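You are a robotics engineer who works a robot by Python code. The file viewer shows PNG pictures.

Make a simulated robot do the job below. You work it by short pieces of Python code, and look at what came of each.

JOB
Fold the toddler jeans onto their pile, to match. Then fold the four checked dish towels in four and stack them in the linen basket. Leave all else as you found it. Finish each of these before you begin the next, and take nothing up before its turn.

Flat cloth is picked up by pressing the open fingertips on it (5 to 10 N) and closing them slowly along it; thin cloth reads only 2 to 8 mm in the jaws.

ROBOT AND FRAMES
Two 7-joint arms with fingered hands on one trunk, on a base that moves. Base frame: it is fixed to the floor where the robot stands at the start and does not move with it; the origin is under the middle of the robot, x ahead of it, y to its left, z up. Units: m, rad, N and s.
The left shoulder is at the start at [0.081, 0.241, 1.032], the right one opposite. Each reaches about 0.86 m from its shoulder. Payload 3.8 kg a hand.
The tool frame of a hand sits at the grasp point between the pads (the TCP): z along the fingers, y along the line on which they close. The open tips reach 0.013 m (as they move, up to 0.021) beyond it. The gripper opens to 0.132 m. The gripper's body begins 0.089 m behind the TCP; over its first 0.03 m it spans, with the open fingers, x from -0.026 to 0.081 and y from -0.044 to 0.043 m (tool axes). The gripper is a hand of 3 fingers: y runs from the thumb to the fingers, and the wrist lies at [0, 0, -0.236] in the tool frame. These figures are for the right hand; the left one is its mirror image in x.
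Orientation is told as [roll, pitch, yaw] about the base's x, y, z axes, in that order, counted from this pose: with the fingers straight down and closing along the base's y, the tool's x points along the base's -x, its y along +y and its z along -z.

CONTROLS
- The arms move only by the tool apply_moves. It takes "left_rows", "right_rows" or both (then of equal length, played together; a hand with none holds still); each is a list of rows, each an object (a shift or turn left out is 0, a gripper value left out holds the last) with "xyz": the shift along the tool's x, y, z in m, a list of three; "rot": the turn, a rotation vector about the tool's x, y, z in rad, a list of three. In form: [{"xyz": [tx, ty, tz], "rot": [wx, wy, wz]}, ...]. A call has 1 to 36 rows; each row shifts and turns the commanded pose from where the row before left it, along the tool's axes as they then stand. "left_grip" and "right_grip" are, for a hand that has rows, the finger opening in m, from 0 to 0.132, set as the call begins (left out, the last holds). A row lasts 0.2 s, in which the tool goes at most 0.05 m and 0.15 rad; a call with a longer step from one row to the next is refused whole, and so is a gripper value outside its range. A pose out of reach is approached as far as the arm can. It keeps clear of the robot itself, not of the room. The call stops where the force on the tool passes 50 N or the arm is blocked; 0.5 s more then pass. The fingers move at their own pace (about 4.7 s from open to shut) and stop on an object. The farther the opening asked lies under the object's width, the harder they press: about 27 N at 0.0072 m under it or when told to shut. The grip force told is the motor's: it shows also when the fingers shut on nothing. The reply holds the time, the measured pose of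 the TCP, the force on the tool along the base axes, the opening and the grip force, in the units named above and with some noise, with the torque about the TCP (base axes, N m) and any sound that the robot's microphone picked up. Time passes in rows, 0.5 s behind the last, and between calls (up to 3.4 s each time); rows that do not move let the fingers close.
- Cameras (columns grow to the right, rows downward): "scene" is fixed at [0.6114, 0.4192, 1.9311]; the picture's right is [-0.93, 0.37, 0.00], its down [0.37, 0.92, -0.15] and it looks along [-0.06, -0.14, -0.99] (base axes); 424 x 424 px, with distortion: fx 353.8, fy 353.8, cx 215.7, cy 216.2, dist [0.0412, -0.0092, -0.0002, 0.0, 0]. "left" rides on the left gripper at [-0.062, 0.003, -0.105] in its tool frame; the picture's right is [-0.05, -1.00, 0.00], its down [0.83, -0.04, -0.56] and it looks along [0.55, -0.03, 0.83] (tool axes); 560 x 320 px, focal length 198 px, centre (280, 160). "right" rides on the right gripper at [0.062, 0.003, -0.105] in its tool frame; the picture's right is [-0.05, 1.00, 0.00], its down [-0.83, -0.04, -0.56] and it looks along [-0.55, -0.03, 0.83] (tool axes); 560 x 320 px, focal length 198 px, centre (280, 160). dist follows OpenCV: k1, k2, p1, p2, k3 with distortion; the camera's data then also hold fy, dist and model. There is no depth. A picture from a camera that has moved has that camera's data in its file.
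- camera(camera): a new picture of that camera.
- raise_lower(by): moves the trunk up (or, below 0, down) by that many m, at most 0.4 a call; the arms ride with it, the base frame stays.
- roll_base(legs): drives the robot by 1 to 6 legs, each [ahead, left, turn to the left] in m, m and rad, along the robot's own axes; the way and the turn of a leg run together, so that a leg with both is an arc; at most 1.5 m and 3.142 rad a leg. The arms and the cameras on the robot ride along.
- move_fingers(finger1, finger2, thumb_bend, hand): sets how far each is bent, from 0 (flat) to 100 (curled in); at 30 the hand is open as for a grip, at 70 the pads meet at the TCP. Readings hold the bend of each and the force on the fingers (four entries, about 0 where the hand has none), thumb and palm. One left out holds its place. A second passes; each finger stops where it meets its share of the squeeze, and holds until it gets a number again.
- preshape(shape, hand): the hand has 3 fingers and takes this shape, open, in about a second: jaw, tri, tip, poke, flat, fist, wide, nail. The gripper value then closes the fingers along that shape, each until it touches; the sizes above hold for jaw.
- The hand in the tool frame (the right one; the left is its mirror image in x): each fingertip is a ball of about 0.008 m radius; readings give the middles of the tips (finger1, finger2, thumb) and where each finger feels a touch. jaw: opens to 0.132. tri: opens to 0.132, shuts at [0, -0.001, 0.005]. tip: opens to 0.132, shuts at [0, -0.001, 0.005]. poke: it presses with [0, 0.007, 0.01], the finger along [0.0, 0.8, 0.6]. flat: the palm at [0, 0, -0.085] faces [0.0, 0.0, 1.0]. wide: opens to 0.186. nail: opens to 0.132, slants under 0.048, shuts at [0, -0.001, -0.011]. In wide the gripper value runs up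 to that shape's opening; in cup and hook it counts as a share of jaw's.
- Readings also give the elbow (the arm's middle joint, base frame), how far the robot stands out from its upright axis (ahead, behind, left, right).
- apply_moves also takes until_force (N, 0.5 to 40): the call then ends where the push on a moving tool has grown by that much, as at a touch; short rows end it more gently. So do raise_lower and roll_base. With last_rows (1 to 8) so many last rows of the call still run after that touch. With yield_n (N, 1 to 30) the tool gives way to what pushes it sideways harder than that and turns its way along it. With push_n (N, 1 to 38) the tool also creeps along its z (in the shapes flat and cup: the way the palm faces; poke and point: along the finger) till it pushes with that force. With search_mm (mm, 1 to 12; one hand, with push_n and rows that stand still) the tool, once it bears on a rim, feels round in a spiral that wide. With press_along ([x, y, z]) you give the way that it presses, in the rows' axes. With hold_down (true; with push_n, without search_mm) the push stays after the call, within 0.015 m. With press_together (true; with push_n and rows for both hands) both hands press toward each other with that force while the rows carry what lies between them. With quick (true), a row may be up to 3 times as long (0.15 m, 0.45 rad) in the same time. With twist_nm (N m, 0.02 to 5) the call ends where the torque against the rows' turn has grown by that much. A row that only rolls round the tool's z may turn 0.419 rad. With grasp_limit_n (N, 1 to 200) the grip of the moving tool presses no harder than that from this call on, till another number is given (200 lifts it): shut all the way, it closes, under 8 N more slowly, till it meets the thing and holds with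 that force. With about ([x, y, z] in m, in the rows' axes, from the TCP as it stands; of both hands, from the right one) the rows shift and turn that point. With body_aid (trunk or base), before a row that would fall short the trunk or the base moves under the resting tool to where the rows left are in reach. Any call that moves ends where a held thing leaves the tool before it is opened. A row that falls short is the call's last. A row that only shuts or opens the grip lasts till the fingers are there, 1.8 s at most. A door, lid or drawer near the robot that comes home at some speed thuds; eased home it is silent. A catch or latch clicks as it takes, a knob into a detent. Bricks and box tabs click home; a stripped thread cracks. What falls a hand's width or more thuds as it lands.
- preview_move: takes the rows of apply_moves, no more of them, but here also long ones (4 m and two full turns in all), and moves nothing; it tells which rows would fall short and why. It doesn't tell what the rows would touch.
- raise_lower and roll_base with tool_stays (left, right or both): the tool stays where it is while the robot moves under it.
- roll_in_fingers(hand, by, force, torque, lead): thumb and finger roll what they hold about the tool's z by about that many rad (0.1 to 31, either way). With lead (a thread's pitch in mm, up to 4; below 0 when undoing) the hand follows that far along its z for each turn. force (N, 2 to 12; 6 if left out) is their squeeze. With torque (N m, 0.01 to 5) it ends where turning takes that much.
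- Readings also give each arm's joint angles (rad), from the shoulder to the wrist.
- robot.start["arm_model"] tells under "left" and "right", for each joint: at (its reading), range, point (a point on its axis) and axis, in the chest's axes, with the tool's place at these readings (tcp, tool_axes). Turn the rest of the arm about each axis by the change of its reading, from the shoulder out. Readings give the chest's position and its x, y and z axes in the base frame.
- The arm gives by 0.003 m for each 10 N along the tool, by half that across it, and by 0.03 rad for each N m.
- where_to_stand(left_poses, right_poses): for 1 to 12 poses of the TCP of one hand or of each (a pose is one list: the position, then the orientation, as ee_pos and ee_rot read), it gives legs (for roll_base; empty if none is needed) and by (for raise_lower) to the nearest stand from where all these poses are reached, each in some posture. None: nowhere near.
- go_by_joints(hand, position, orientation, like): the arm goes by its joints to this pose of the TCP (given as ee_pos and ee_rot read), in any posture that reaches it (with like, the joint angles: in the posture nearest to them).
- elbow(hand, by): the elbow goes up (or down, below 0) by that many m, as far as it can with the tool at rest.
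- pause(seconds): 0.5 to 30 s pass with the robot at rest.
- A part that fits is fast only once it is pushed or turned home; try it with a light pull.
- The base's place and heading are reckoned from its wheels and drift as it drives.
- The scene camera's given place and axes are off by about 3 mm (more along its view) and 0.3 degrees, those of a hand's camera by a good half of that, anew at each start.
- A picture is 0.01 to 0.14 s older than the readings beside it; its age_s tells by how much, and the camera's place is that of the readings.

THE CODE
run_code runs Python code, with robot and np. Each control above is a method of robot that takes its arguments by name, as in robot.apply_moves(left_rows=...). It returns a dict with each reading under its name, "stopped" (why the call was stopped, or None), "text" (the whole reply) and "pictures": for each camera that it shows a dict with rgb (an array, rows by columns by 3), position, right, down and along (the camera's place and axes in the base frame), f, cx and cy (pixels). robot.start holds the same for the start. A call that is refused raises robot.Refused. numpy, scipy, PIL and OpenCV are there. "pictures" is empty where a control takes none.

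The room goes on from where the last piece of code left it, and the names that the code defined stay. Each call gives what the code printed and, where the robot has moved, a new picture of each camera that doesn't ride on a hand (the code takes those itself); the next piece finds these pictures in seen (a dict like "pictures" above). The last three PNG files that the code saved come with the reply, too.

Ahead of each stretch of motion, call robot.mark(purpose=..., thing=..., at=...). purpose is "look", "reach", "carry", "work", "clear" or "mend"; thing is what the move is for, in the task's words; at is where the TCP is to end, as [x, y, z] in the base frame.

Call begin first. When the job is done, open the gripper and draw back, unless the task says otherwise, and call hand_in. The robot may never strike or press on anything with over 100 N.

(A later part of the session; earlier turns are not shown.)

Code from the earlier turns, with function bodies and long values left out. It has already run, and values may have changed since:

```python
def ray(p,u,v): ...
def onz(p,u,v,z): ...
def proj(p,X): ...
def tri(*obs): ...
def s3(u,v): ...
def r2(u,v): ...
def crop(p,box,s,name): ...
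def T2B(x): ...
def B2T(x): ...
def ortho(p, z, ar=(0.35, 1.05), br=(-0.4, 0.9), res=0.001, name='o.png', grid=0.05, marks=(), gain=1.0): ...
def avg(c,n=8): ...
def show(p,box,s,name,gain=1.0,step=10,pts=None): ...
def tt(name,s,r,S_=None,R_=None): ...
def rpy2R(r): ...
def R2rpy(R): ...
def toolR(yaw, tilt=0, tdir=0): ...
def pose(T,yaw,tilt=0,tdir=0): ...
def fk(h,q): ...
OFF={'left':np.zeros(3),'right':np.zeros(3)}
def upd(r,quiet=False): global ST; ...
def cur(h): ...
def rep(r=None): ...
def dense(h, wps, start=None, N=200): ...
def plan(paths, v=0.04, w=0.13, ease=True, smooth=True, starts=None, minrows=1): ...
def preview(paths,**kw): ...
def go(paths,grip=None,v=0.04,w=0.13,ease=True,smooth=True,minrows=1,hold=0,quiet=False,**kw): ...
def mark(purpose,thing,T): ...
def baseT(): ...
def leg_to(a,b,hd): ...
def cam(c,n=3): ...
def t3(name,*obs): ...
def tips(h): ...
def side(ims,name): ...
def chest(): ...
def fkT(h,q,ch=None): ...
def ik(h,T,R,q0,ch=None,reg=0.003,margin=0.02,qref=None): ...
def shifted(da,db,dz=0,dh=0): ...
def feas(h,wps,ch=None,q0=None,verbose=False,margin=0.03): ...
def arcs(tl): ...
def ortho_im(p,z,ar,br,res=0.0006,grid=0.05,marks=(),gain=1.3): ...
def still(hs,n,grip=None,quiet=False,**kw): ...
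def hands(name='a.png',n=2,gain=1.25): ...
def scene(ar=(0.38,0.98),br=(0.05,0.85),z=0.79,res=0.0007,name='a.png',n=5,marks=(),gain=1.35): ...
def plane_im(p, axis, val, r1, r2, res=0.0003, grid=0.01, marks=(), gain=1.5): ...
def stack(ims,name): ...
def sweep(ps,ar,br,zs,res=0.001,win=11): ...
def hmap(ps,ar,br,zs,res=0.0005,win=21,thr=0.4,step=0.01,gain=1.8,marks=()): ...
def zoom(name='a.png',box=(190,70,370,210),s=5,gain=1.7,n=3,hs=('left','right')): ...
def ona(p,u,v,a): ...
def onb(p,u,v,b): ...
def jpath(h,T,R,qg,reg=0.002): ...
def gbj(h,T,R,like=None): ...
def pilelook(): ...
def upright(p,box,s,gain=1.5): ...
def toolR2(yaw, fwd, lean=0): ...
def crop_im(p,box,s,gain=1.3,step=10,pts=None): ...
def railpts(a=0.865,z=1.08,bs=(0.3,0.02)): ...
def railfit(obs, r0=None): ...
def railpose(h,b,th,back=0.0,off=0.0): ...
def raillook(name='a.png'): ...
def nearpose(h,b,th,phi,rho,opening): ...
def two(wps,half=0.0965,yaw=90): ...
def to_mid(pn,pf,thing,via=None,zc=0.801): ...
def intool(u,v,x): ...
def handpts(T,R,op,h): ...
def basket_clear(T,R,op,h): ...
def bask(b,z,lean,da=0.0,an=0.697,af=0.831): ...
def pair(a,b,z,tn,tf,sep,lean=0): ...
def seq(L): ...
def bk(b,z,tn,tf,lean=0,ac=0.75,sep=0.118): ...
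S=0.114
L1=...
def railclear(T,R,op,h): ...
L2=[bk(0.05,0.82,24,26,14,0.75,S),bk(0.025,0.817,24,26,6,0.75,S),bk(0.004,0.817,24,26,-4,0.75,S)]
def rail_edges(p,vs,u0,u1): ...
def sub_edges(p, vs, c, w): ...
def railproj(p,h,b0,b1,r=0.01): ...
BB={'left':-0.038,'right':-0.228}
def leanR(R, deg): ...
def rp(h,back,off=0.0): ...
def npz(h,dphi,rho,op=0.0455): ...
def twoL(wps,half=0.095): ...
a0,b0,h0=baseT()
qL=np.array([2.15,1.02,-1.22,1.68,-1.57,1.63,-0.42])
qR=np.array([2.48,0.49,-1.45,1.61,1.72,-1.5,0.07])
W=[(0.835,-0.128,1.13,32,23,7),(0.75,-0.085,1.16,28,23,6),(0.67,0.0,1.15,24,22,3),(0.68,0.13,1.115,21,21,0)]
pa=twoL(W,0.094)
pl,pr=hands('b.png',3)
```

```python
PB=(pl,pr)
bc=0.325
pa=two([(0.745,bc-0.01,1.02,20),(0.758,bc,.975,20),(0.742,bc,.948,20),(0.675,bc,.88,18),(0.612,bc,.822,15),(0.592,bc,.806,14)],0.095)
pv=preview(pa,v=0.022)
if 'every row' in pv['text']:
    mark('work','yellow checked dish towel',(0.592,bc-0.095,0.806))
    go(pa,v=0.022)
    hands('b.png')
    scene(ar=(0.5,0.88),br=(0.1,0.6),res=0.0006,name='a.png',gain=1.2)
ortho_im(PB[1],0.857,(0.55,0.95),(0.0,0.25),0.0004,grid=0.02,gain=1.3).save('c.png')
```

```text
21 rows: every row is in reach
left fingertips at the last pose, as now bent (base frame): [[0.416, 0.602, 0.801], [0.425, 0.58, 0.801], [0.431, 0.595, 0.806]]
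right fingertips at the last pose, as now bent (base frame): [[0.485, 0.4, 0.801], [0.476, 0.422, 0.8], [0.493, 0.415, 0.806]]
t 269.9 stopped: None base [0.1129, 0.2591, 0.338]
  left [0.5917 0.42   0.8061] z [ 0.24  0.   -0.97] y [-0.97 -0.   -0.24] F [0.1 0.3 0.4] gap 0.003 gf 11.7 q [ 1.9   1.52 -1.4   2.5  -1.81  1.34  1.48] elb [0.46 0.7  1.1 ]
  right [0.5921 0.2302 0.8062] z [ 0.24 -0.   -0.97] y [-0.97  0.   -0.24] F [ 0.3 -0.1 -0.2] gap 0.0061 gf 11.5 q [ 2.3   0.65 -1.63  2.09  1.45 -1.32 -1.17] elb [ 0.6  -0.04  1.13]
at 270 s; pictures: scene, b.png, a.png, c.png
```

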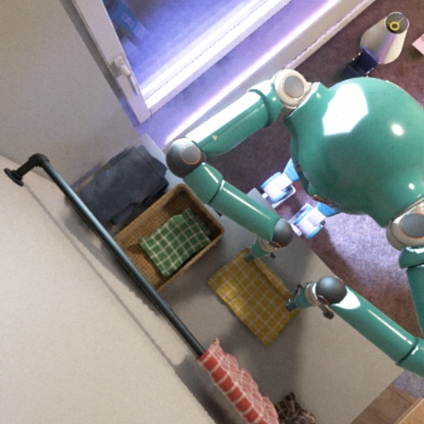

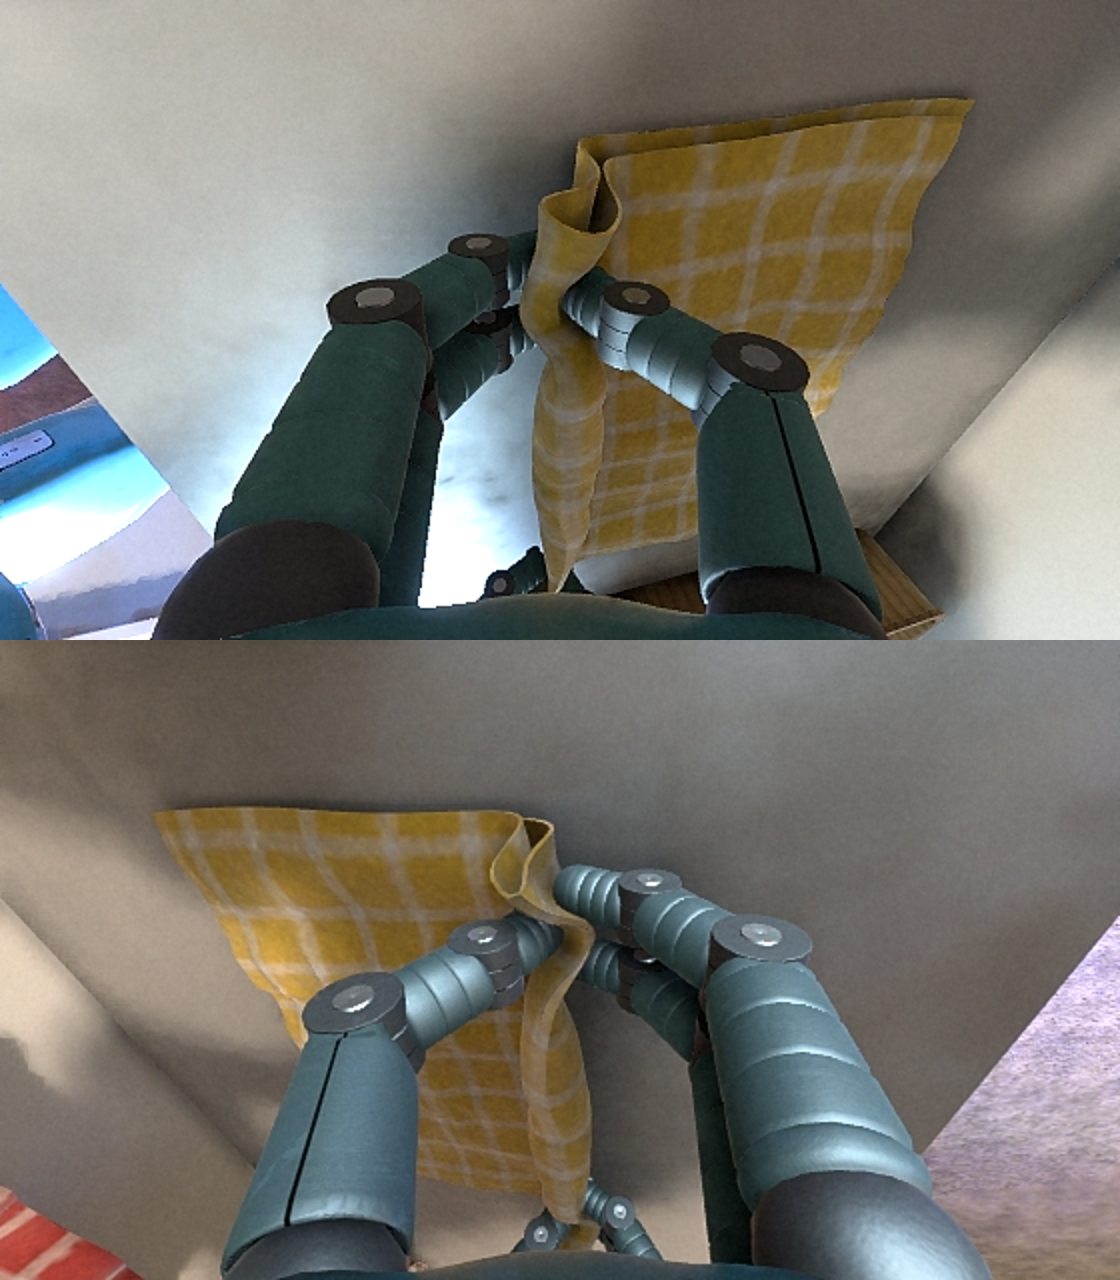

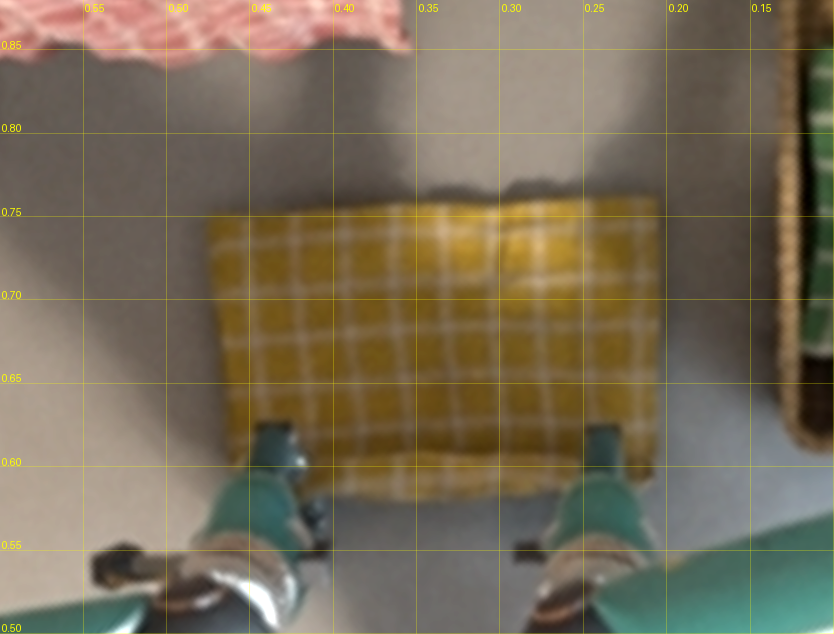

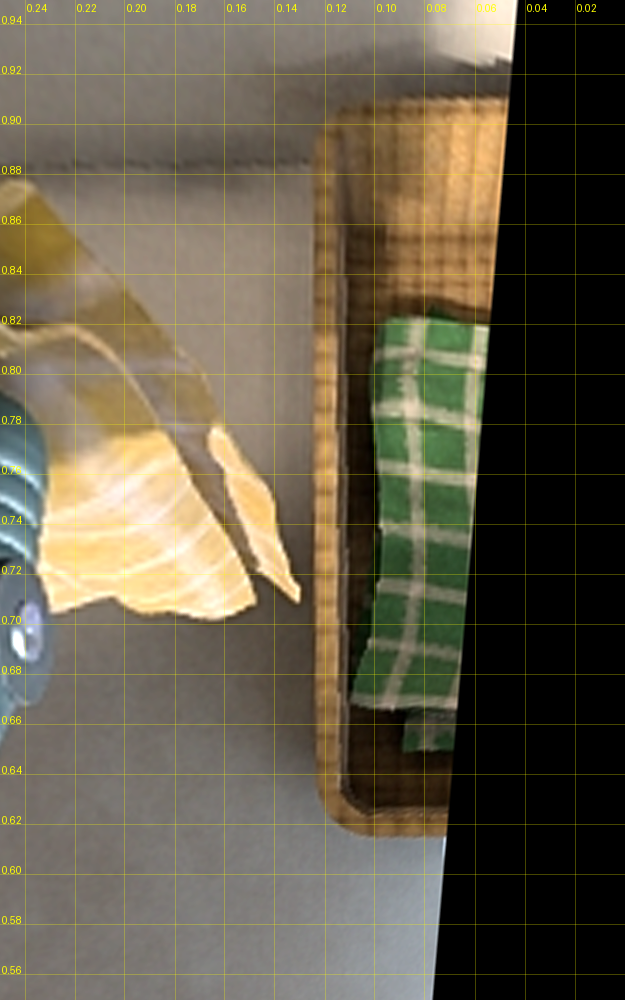

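```python
for h in OFF: OFF[h]=OFF[h]+np.array([0,0.010,0])
bc=0.335
mark('clear','yellow checked dish towel',(0.57,bc-0.095,0.804))
go(two([(0.570,bc,.804,2)],0.095),v=0.005,grip={'left':0.04,'right':0.04},quiet=True)
pn=np.array([0.607,0.338]);pf=np.array([0.728,0.340]);l=cur('left')[0];r_=cur('right')[0]
pa={'left':[((l[0]+0.012,l[1],0.842),toolR(84)),((0.66,0.40,0.86),toolR(45)),((pf[0],pf[1],0.842),toolR(1))],
    'right':[((r_[0]+0.003,r_[1],0.842),toolR(84)),((0.585,0.27,0.86),toolR(45)),((pn[0],pn[1],0.84),toolR(1))]}
pv=preview(pa,v=0.03)
if 'every row' in pv['text']:
    mark('reach','yellow checked dish towel',(pn[0],pn[1],0.84))
    go(pa,v=0.03,grip={'left':0.032,'right':0.032})
    pl,pr=hands('b.png',3)
    side([ortho_im(p,0.787,(0.53,0.80),(0.17,0.51),0.0004,grid=0.02,gain=1.4,marks=[pn,pf]) for p in (pl,pr)],'a.png')
```

```text
14 rows: every row is in reach
left fingertips at the last pose, as now bent (base frame): [[0.583, 0.583, 0.837], [0.561, 0.574, 0.836], [0.592, 0.525, 0.838]]
right fingertips at the last pose, as now bent (base frame): [[0.446, 0.532, 0.833], [0.469, 0.54, 0.833], [0.477, 0.483, 0.835]]
t 274.7 stopped: None base [0.1129, 0.2591, 0.338]
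  left [0.7286 0.3412 0.8423] z [ 0.  0. -1.] y [-0.02  1.    0.  ] F [-0.1  0.4  0.2] gap 0.0309 gf 0.1 q [ 2.02  1.02 -1.33  1.68 -1.47  1.55 -0.44] elb [0.57 0.59 1.08]
  right [0.6059 0.3382 0.8392] z [-0. -0. -1.] y [-0.01  1.   -0.  ] F [ 0.3 -0.2  0.2] gap 0.0309 gf 0.1 q [ 2.41  0.4  -1.62  1.56  1.91 -1.3   0.01] elb [0.59 0.04 1.15]
at 275 s; pictures: scene, b.png, a.png
```

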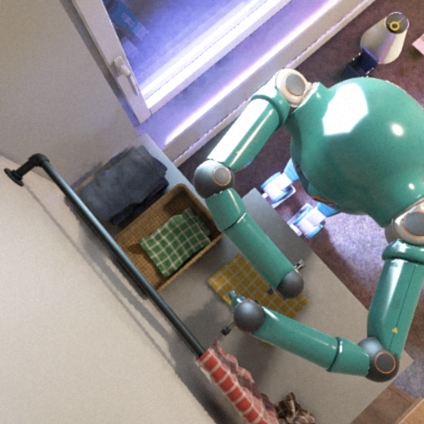

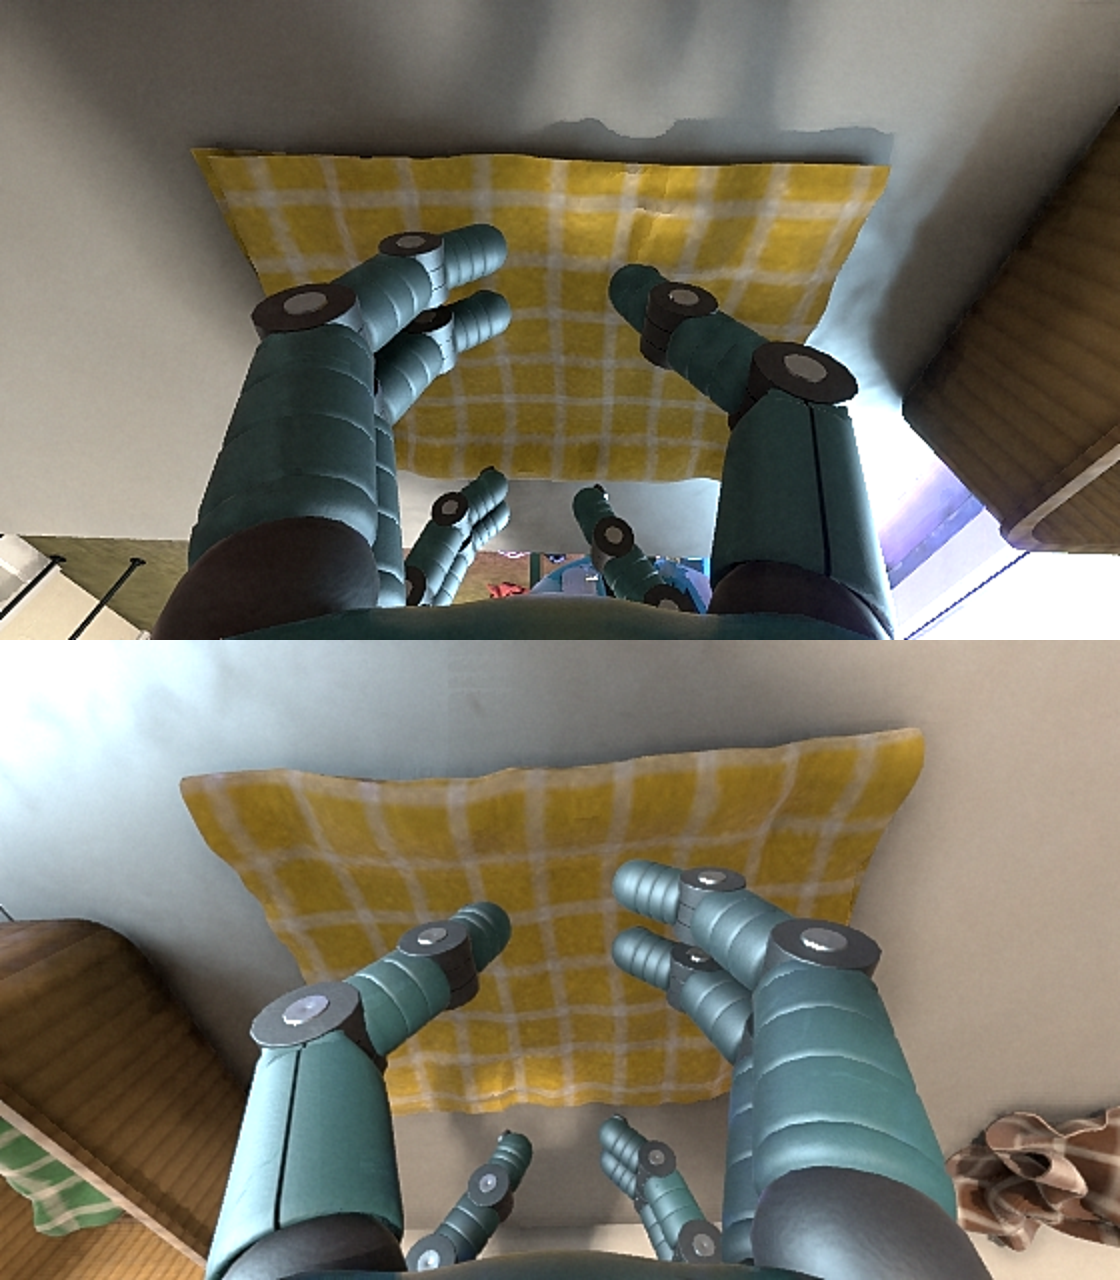

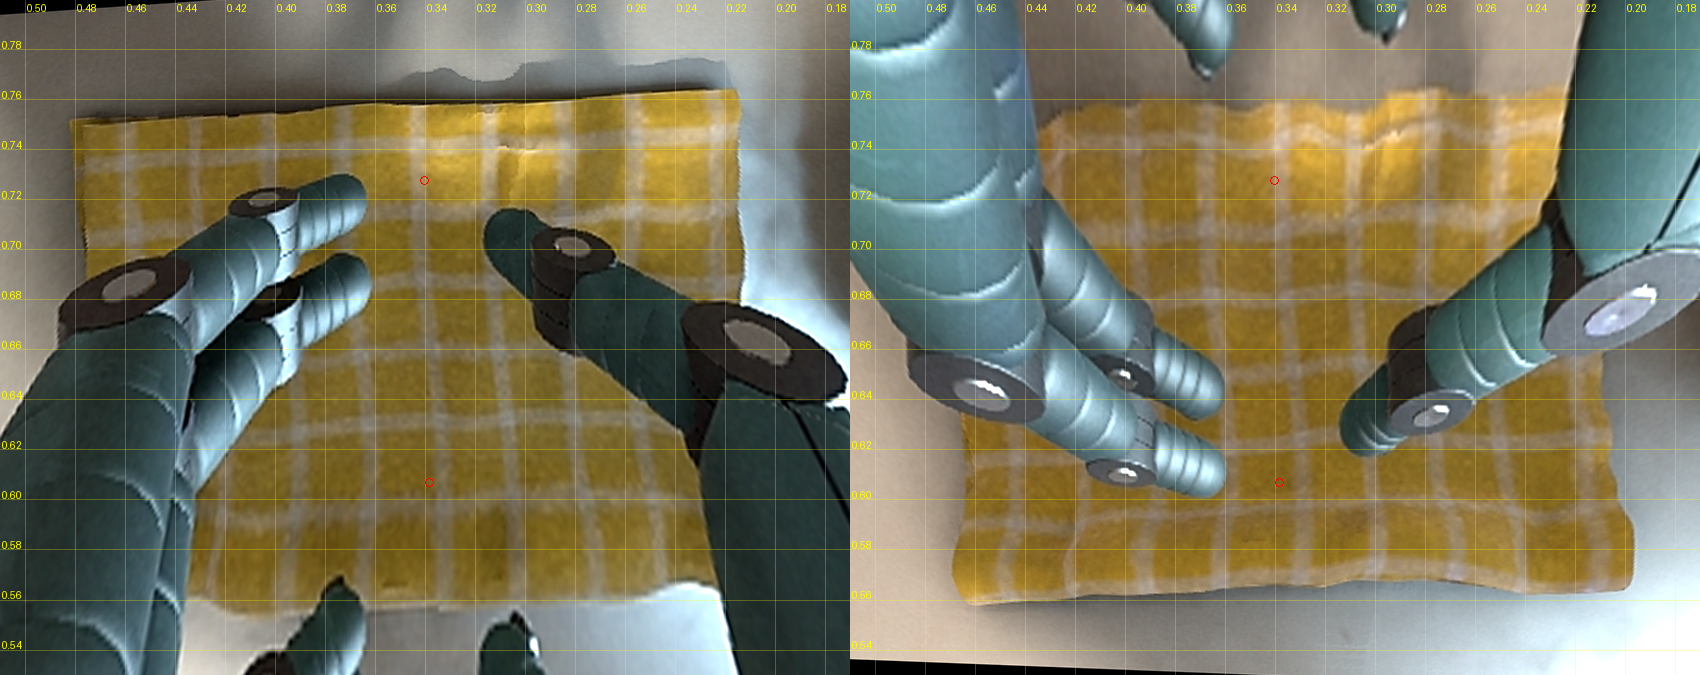

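```python
mark('reach','yellow checked dish towel',(0.608,0.344,0.796))
go({'left':[((0.729,0.354,0.801),toolR(4))],'right':[((0.608,0.344,0.800),toolR(4))]},v=0.02,quiet=True)
still(['left','right'],4,push_n=6)
mark('work','yellow checked dish towel',(0.608,0.344,0.796))
still(['left','right'],9,grip={'left':0.0,'right':0.0},push_n=6,grasp_limit_n=15)
pl,pr=hands('b.png')
side([ortho_im(p,0.857,(0.58,0.93),(0.05,0.25),0.0004,grid=0.02,gain=1.6) for p in (pl,pr)],'a.png')
```

```text
t 277.1 stopped: None base [0.1129, 0.2591, 0.338]
  left [0.7286 0.3537 0.798 ] z [-0. -0. -1.] y [-0.07  1.   -0.  ] F [-0.9  1.1  6.5] gap 0.0325 gf 0.0 q [ 1.96  1.03 -1.38  1.69 -1.51  1.46 -0.41] elb [0.57 0.59 1.06]
  right [0.6093 0.3443 0.7951] z [ 0.  0. -1.] y [-0.06  1.    0.  ] F [ 0.5 -0.2  8.1] gap 0.0321 gf 0.0 q [ 2.35  0.35 -1.68  1.53  1.85 -1.23 -0.03] elb [0.59 0.05 1.12]
t 281.1 stopped: None base [0.1129, 0.2591, 0.338]
  left [0.7283 0.3528 0.798 ] z [-0. -0. -1.] y [-0.07  1.   -0.  ] F [-1.9 -0.2  5.8] gap 0.0029 gf 15.1 q [ 1.96  1.03 -1.38  1.69 -1.51  1.47 -0.41] elb [0.57 0.59 1.06]
  right [0.6094 0.3444 0.7956] z [ 0.  0. -1.] y [-0.06  1.    0.  ] F [ 0.8 -0.5  6. ] gap 0.0 gf 14.9 q [ 2.35  0.35 -1.67  1.53  1.85 -1.23 -0.03] elb [0.59 0.05 1.12]
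at 281 s; pictures: scene, b.png, a.png
```

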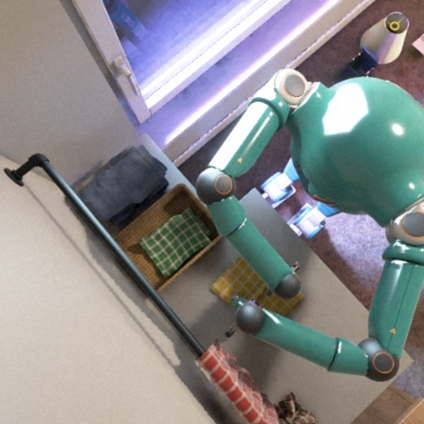

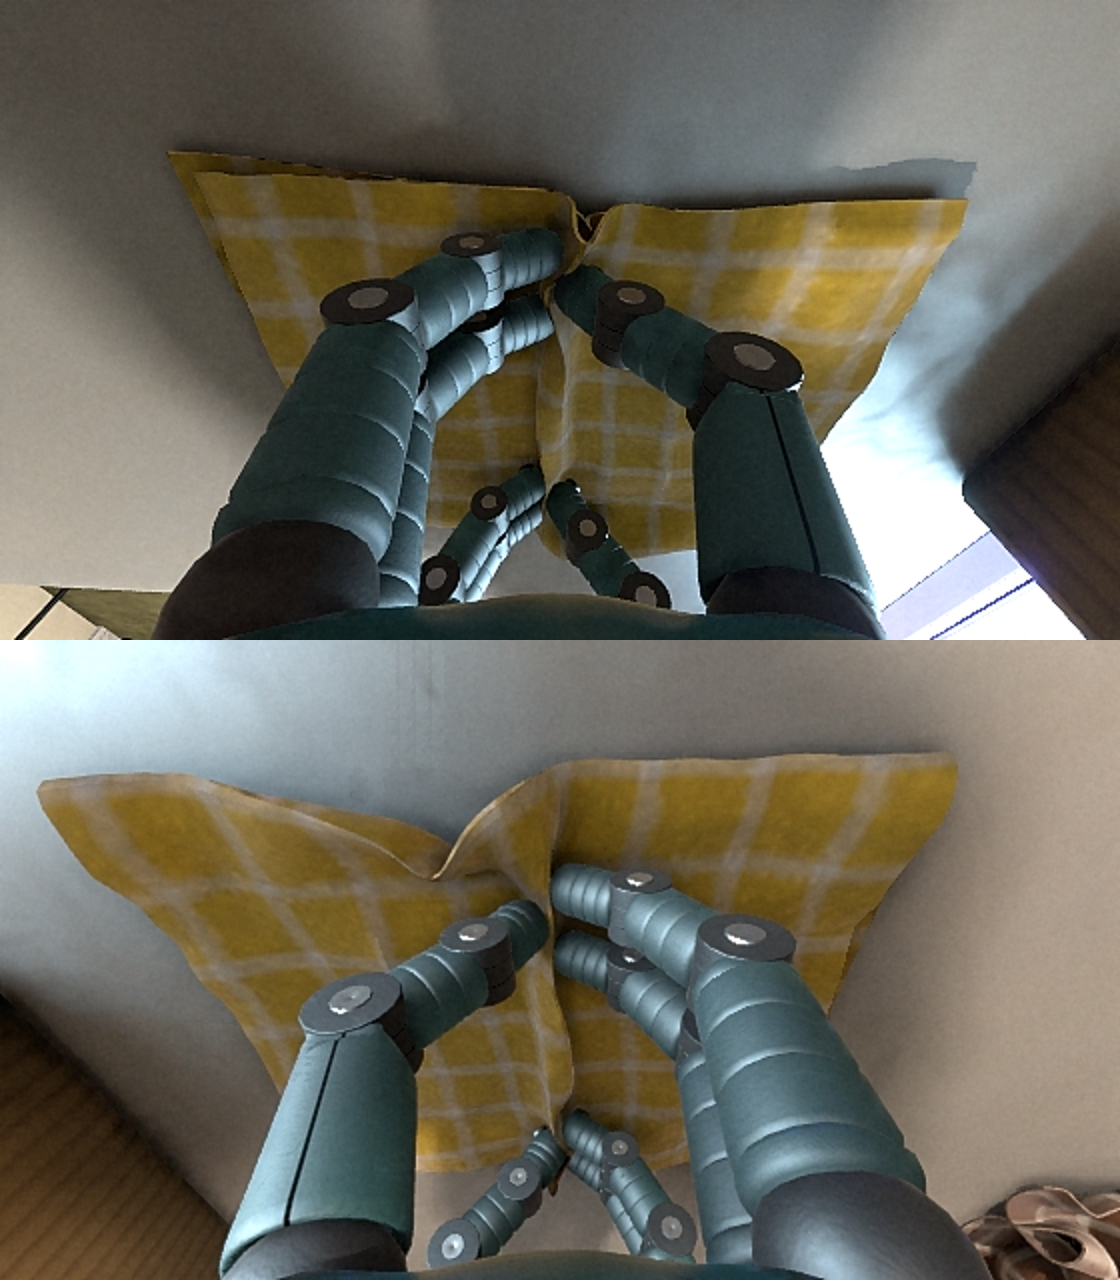

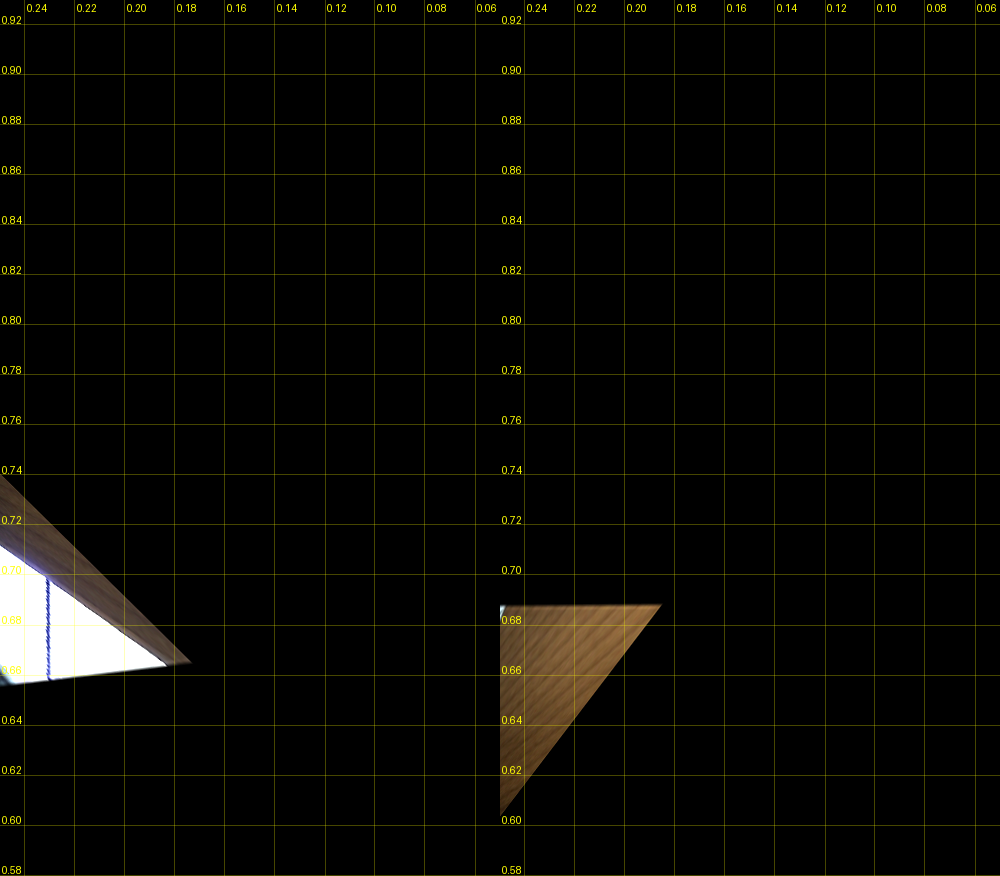

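```python
S=0.117
mark('work','yellow checked dish towel',(0.685,0.245,0.935))
pa={'left':[((0.732,0.348,0.86),toolR2(3,4)),((0.765,0.305,0.925),toolR2(0,16,5)),bk(0.245,0.935,24,26,12,0.745,S)['left']],'right':[((0.613,0.342,0.858),toolR2(3,4)),((0.647,0.305,0.924),toolR2(0,15,5)),bk(0.245,0.935,24,26,12,0.745,S)['right']]}
go(pa,v=0.022)
pl,pr=hands('b.png',2)
side([ortho_im(p,0.857,(0.58,0.93),(-0.1,0.2),0.0004,grid=0.02,gain=1.3) for p in (pl,pr)],'a.png')
```

```text
t 284.0 stopped: None base [0.1129, 0.2591, 0.338]
  left [0.8034 0.2466 0.9315] z [ 0.44  0.19 -0.88] y [-0.    0.98  0.21] F [-2.6  0.6  0.7] gap 0.0009 gf 15.0 q [ 2.28  0.7  -1.41  1.52 -1.81  1.63 -0.33] elb [0.6  0.47 1.13]
  right [0.6861 0.2447 0.9322] z [ 0.4   0.19 -0.89] y [-0.01  0.98  0.21] F [ 2.1  0.  -1.1] gap 0.0 gf 15.6 q [ 2.54  0.87 -1.66  1.99  1.55 -1.13  0.18] elb [ 0.56 -0.1   1.21]
at 285 s; pictures: scene, b.png, a.png
```

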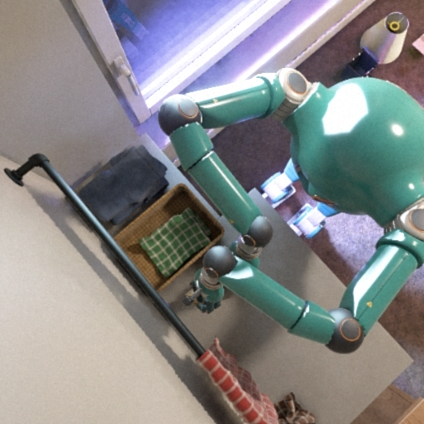

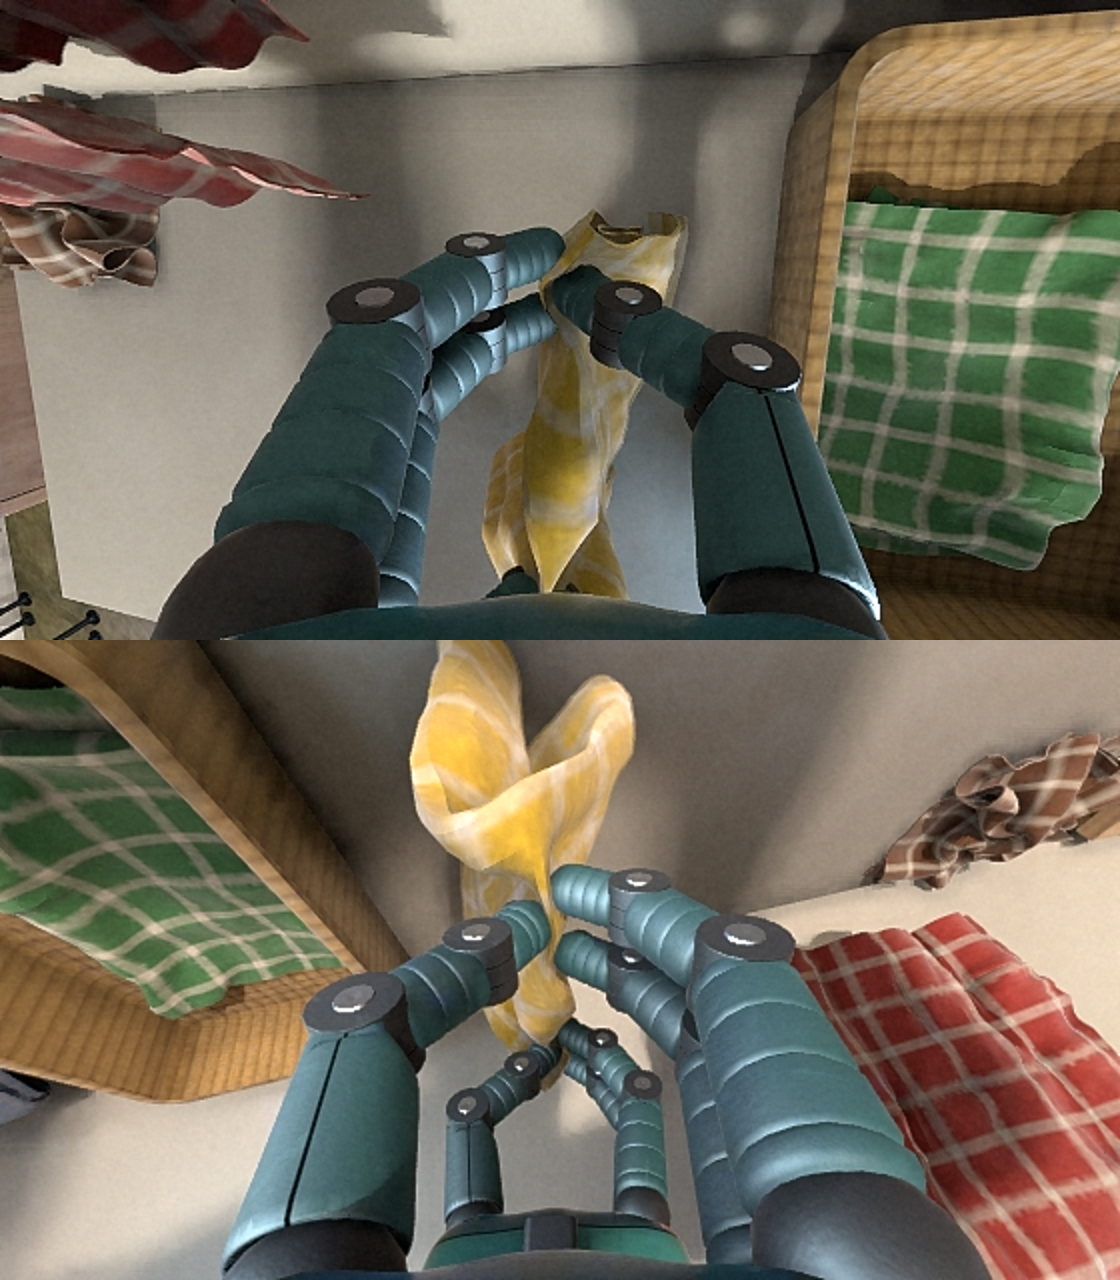

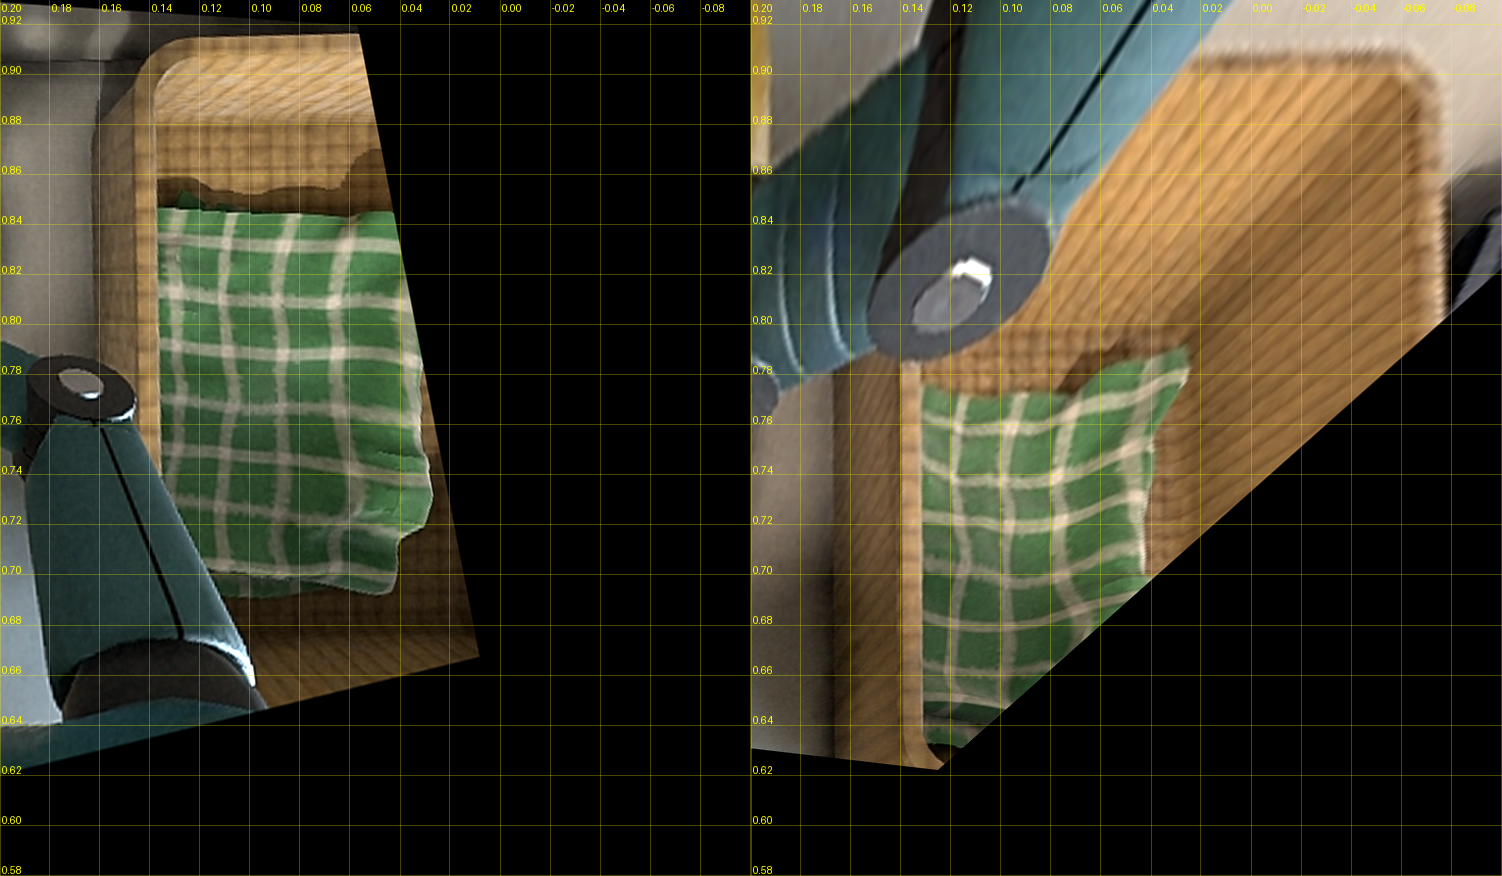

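```python
OFF['left']=OFF['left']+np.array([0,-0.010,0]);OFF['right']=OFF['right']+np.array([0,-0.008,0])
S=0.115;AC=0.755
def combpath(dz,S,AC,bend=0.004):
    L1=[bk(0.215,0.908,24,26,18,AC,S),bk(0.18,0.888,24,26,20,AC,S),bk(0.13,0.885,24,26,20,AC,S),bk(0.10,0.879,24,26,20,AC,S),bk(0.083,max(0.857,0.835+dz),24,26,20,AC,S),bk(0.068,0.826+dz,24,26,18,AC,S)]
    L2=[bk(0.05,0.82+dz,24,26,14,AC,S),bk(0.025,0.817+dz,24,26,8,AC,S),bk(bend,0.817+dz,24,26,0,AC,S)]
    return L1,L2
L1,L2=combpath(0.02,S,AC,0.008)
print([min(float(basket_clear(*x[h],0.0,h)) for h in ('left','right')) for x in L1+L2])
pa=seq(L1+L2);pv=preview(pa,v=0.012)
if 'every row' in pv['text']:
    mark('carry','yellow checked dish towel',(AC-S/2,0.008,0.837))
    go(pa,v=0.012)
    pl,pr=hands('b.png',3,gain=1.4);scene(ar=(0.55,0.95),br=(-0.15,0.3),res=0.0005,name='a.png',gain=1.3)
```

```text
[0.0629, 0.0285, 0.013, 0.0106, 0.011, 0.0218, 0.0284, 0.0314, 0.0217]
24 rows: every row is in reach
left fingertips at the last pose, as now bent (base frame): [[0.777, 0.284, 0.837], [0.756, 0.277, 0.828], [0.77, 0.268, 0.835]]
right fingertips at the last pose, as now bent (base frame): [[0.648, 0.236, 0.828], [0.669, 0.243, 0.837], [0.663, 0.225, 0.833]]
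t 290.2 stopped: None base [0.1129, 0.2591, 0.338]
  left [0.813  0.0072 0.8365] z [ 0.44  0.   -0.9 ] y [0. 1. 0.] F [-0.2  0.6  0.2] gap 0.0006 gf 14.8 q [ 2.23  0.   -1.42  0.67 -1.86  1.34 -0.38] elb [0.56 0.27 1.06]
  right [0.6974 0.0082 0.8375] z [ 0.41 -0.   -0.91] y [-0.  1. -0.] F [-0.1 -0.1 -0.5] gap 0.0 gf 15.2 q [ 2.36  1.38 -1.87  2.26  1.27 -1.12 -0.1 ] elb [ 0.5  -0.25  1.16]
at 290 s; pictures: scene, b.png, a.png
```

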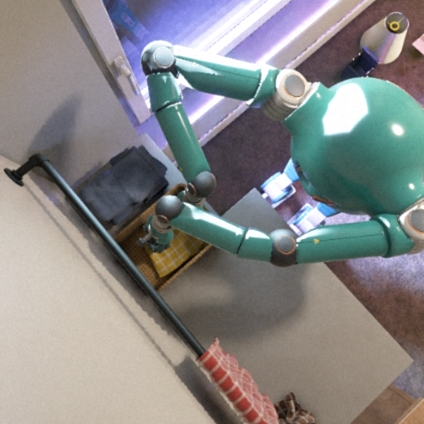

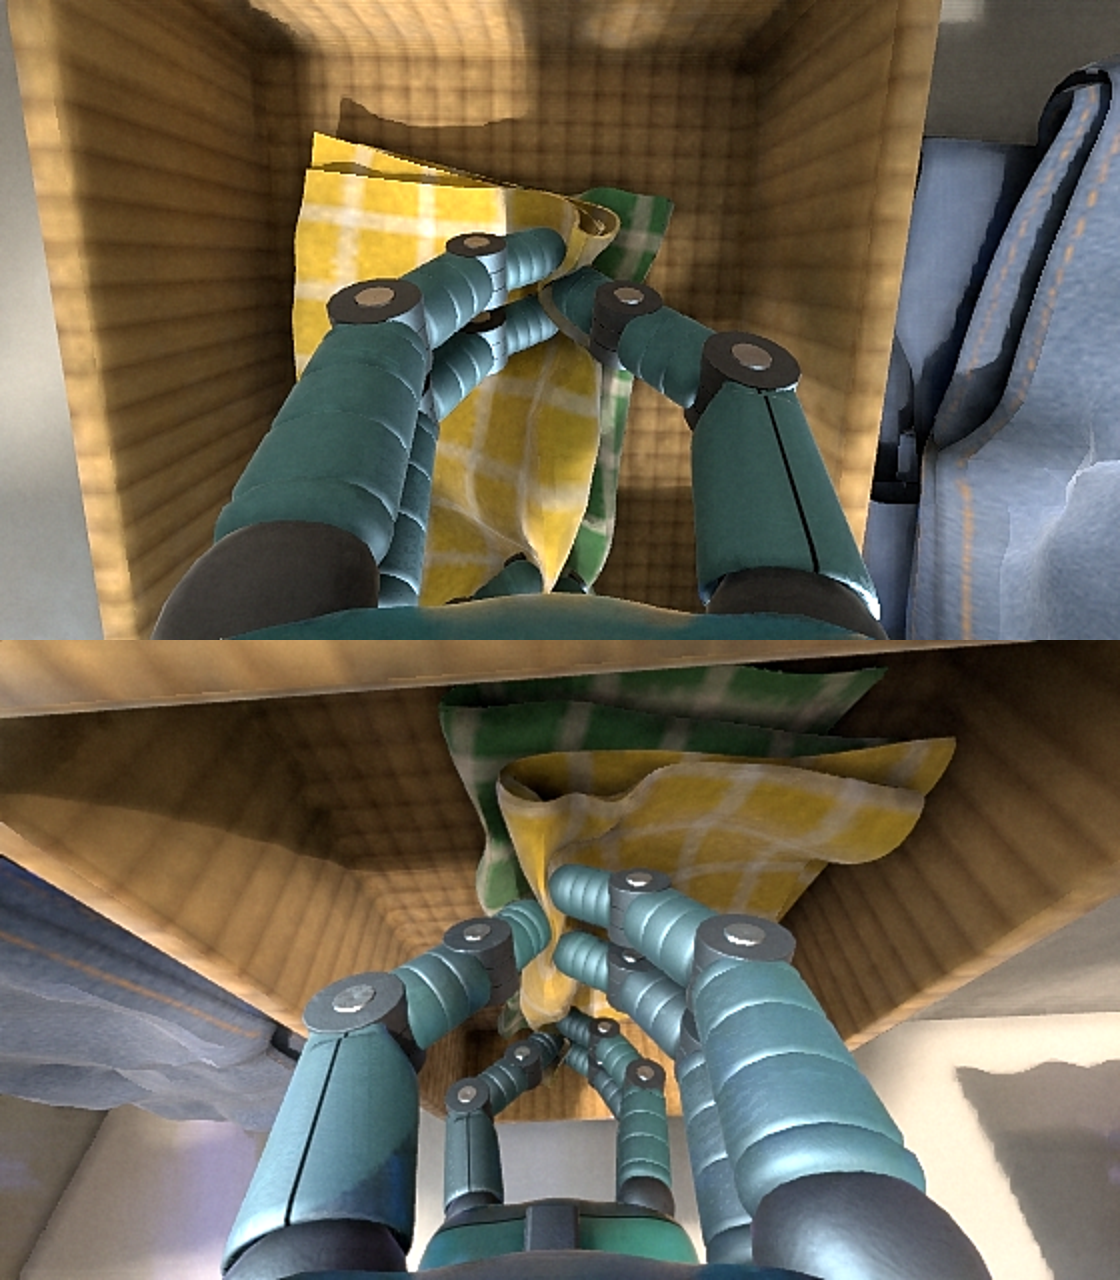

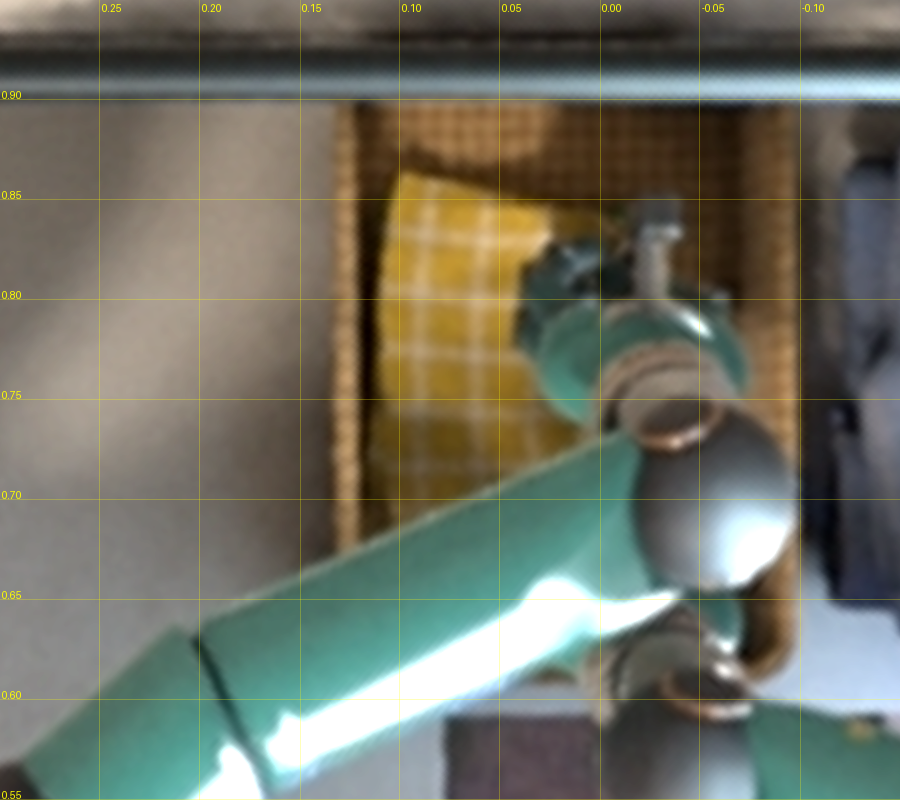

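```python
mark('clear','yellow checked dish towel',(0.67,0.035,0.925))
go(seq([bk(0.002,0.836,24,26,-2,AC,S)]),v=0.006,quiet=True)
go(seq([bk(-0.012,0.835,24,26,-10,AC,S)]),v=0.003,w=0.04,grip={'left':0.026,'right':0.026},minrows=6,ease=False,quiet=True)
go(seq([bk(-0.007,0.88,24,26,-9,AC,S),bk(0.035,0.93,24,26,-3,0.735,0.13)]),v=0.025)
pl,pr=hands('b.png',4,gain=1.4)
side([ortho_im(p,0.825,(0.62,0.9),(-0.07,0.125),0.0004,grid=0.02,gain=1.4) for p in (pl,pr)],'a.png')
```

```text
t 294.7 stopped: None base [0.1129, 0.2591, 0.338]
  left [0.8001 0.0353 0.9307] z [ 0.44 -0.05 -0.9 ] y [ 0.    1.   -0.05] F [-0.1  0.3  0.1] gap 0.0279 gf 0.1 q [ 2.34  0.23 -1.34  0.99 -1.79  1.45 -0.29] elb [0.58 0.32 1.12]
  right [0.6703 0.0349 0.9299] z [ 0.41 -0.05 -0.91] y [ 0.01  1.   -0.05] F [ 0.   0.  -0.1] gap 0.0273 gf 0.0 q [ 2.59  1.34 -1.78  2.28  1.55 -1.32 -0.12] elb [ 0.49 -0.23  1.2 ]
at 295 s; pictures: scene, b.png, a.png
```

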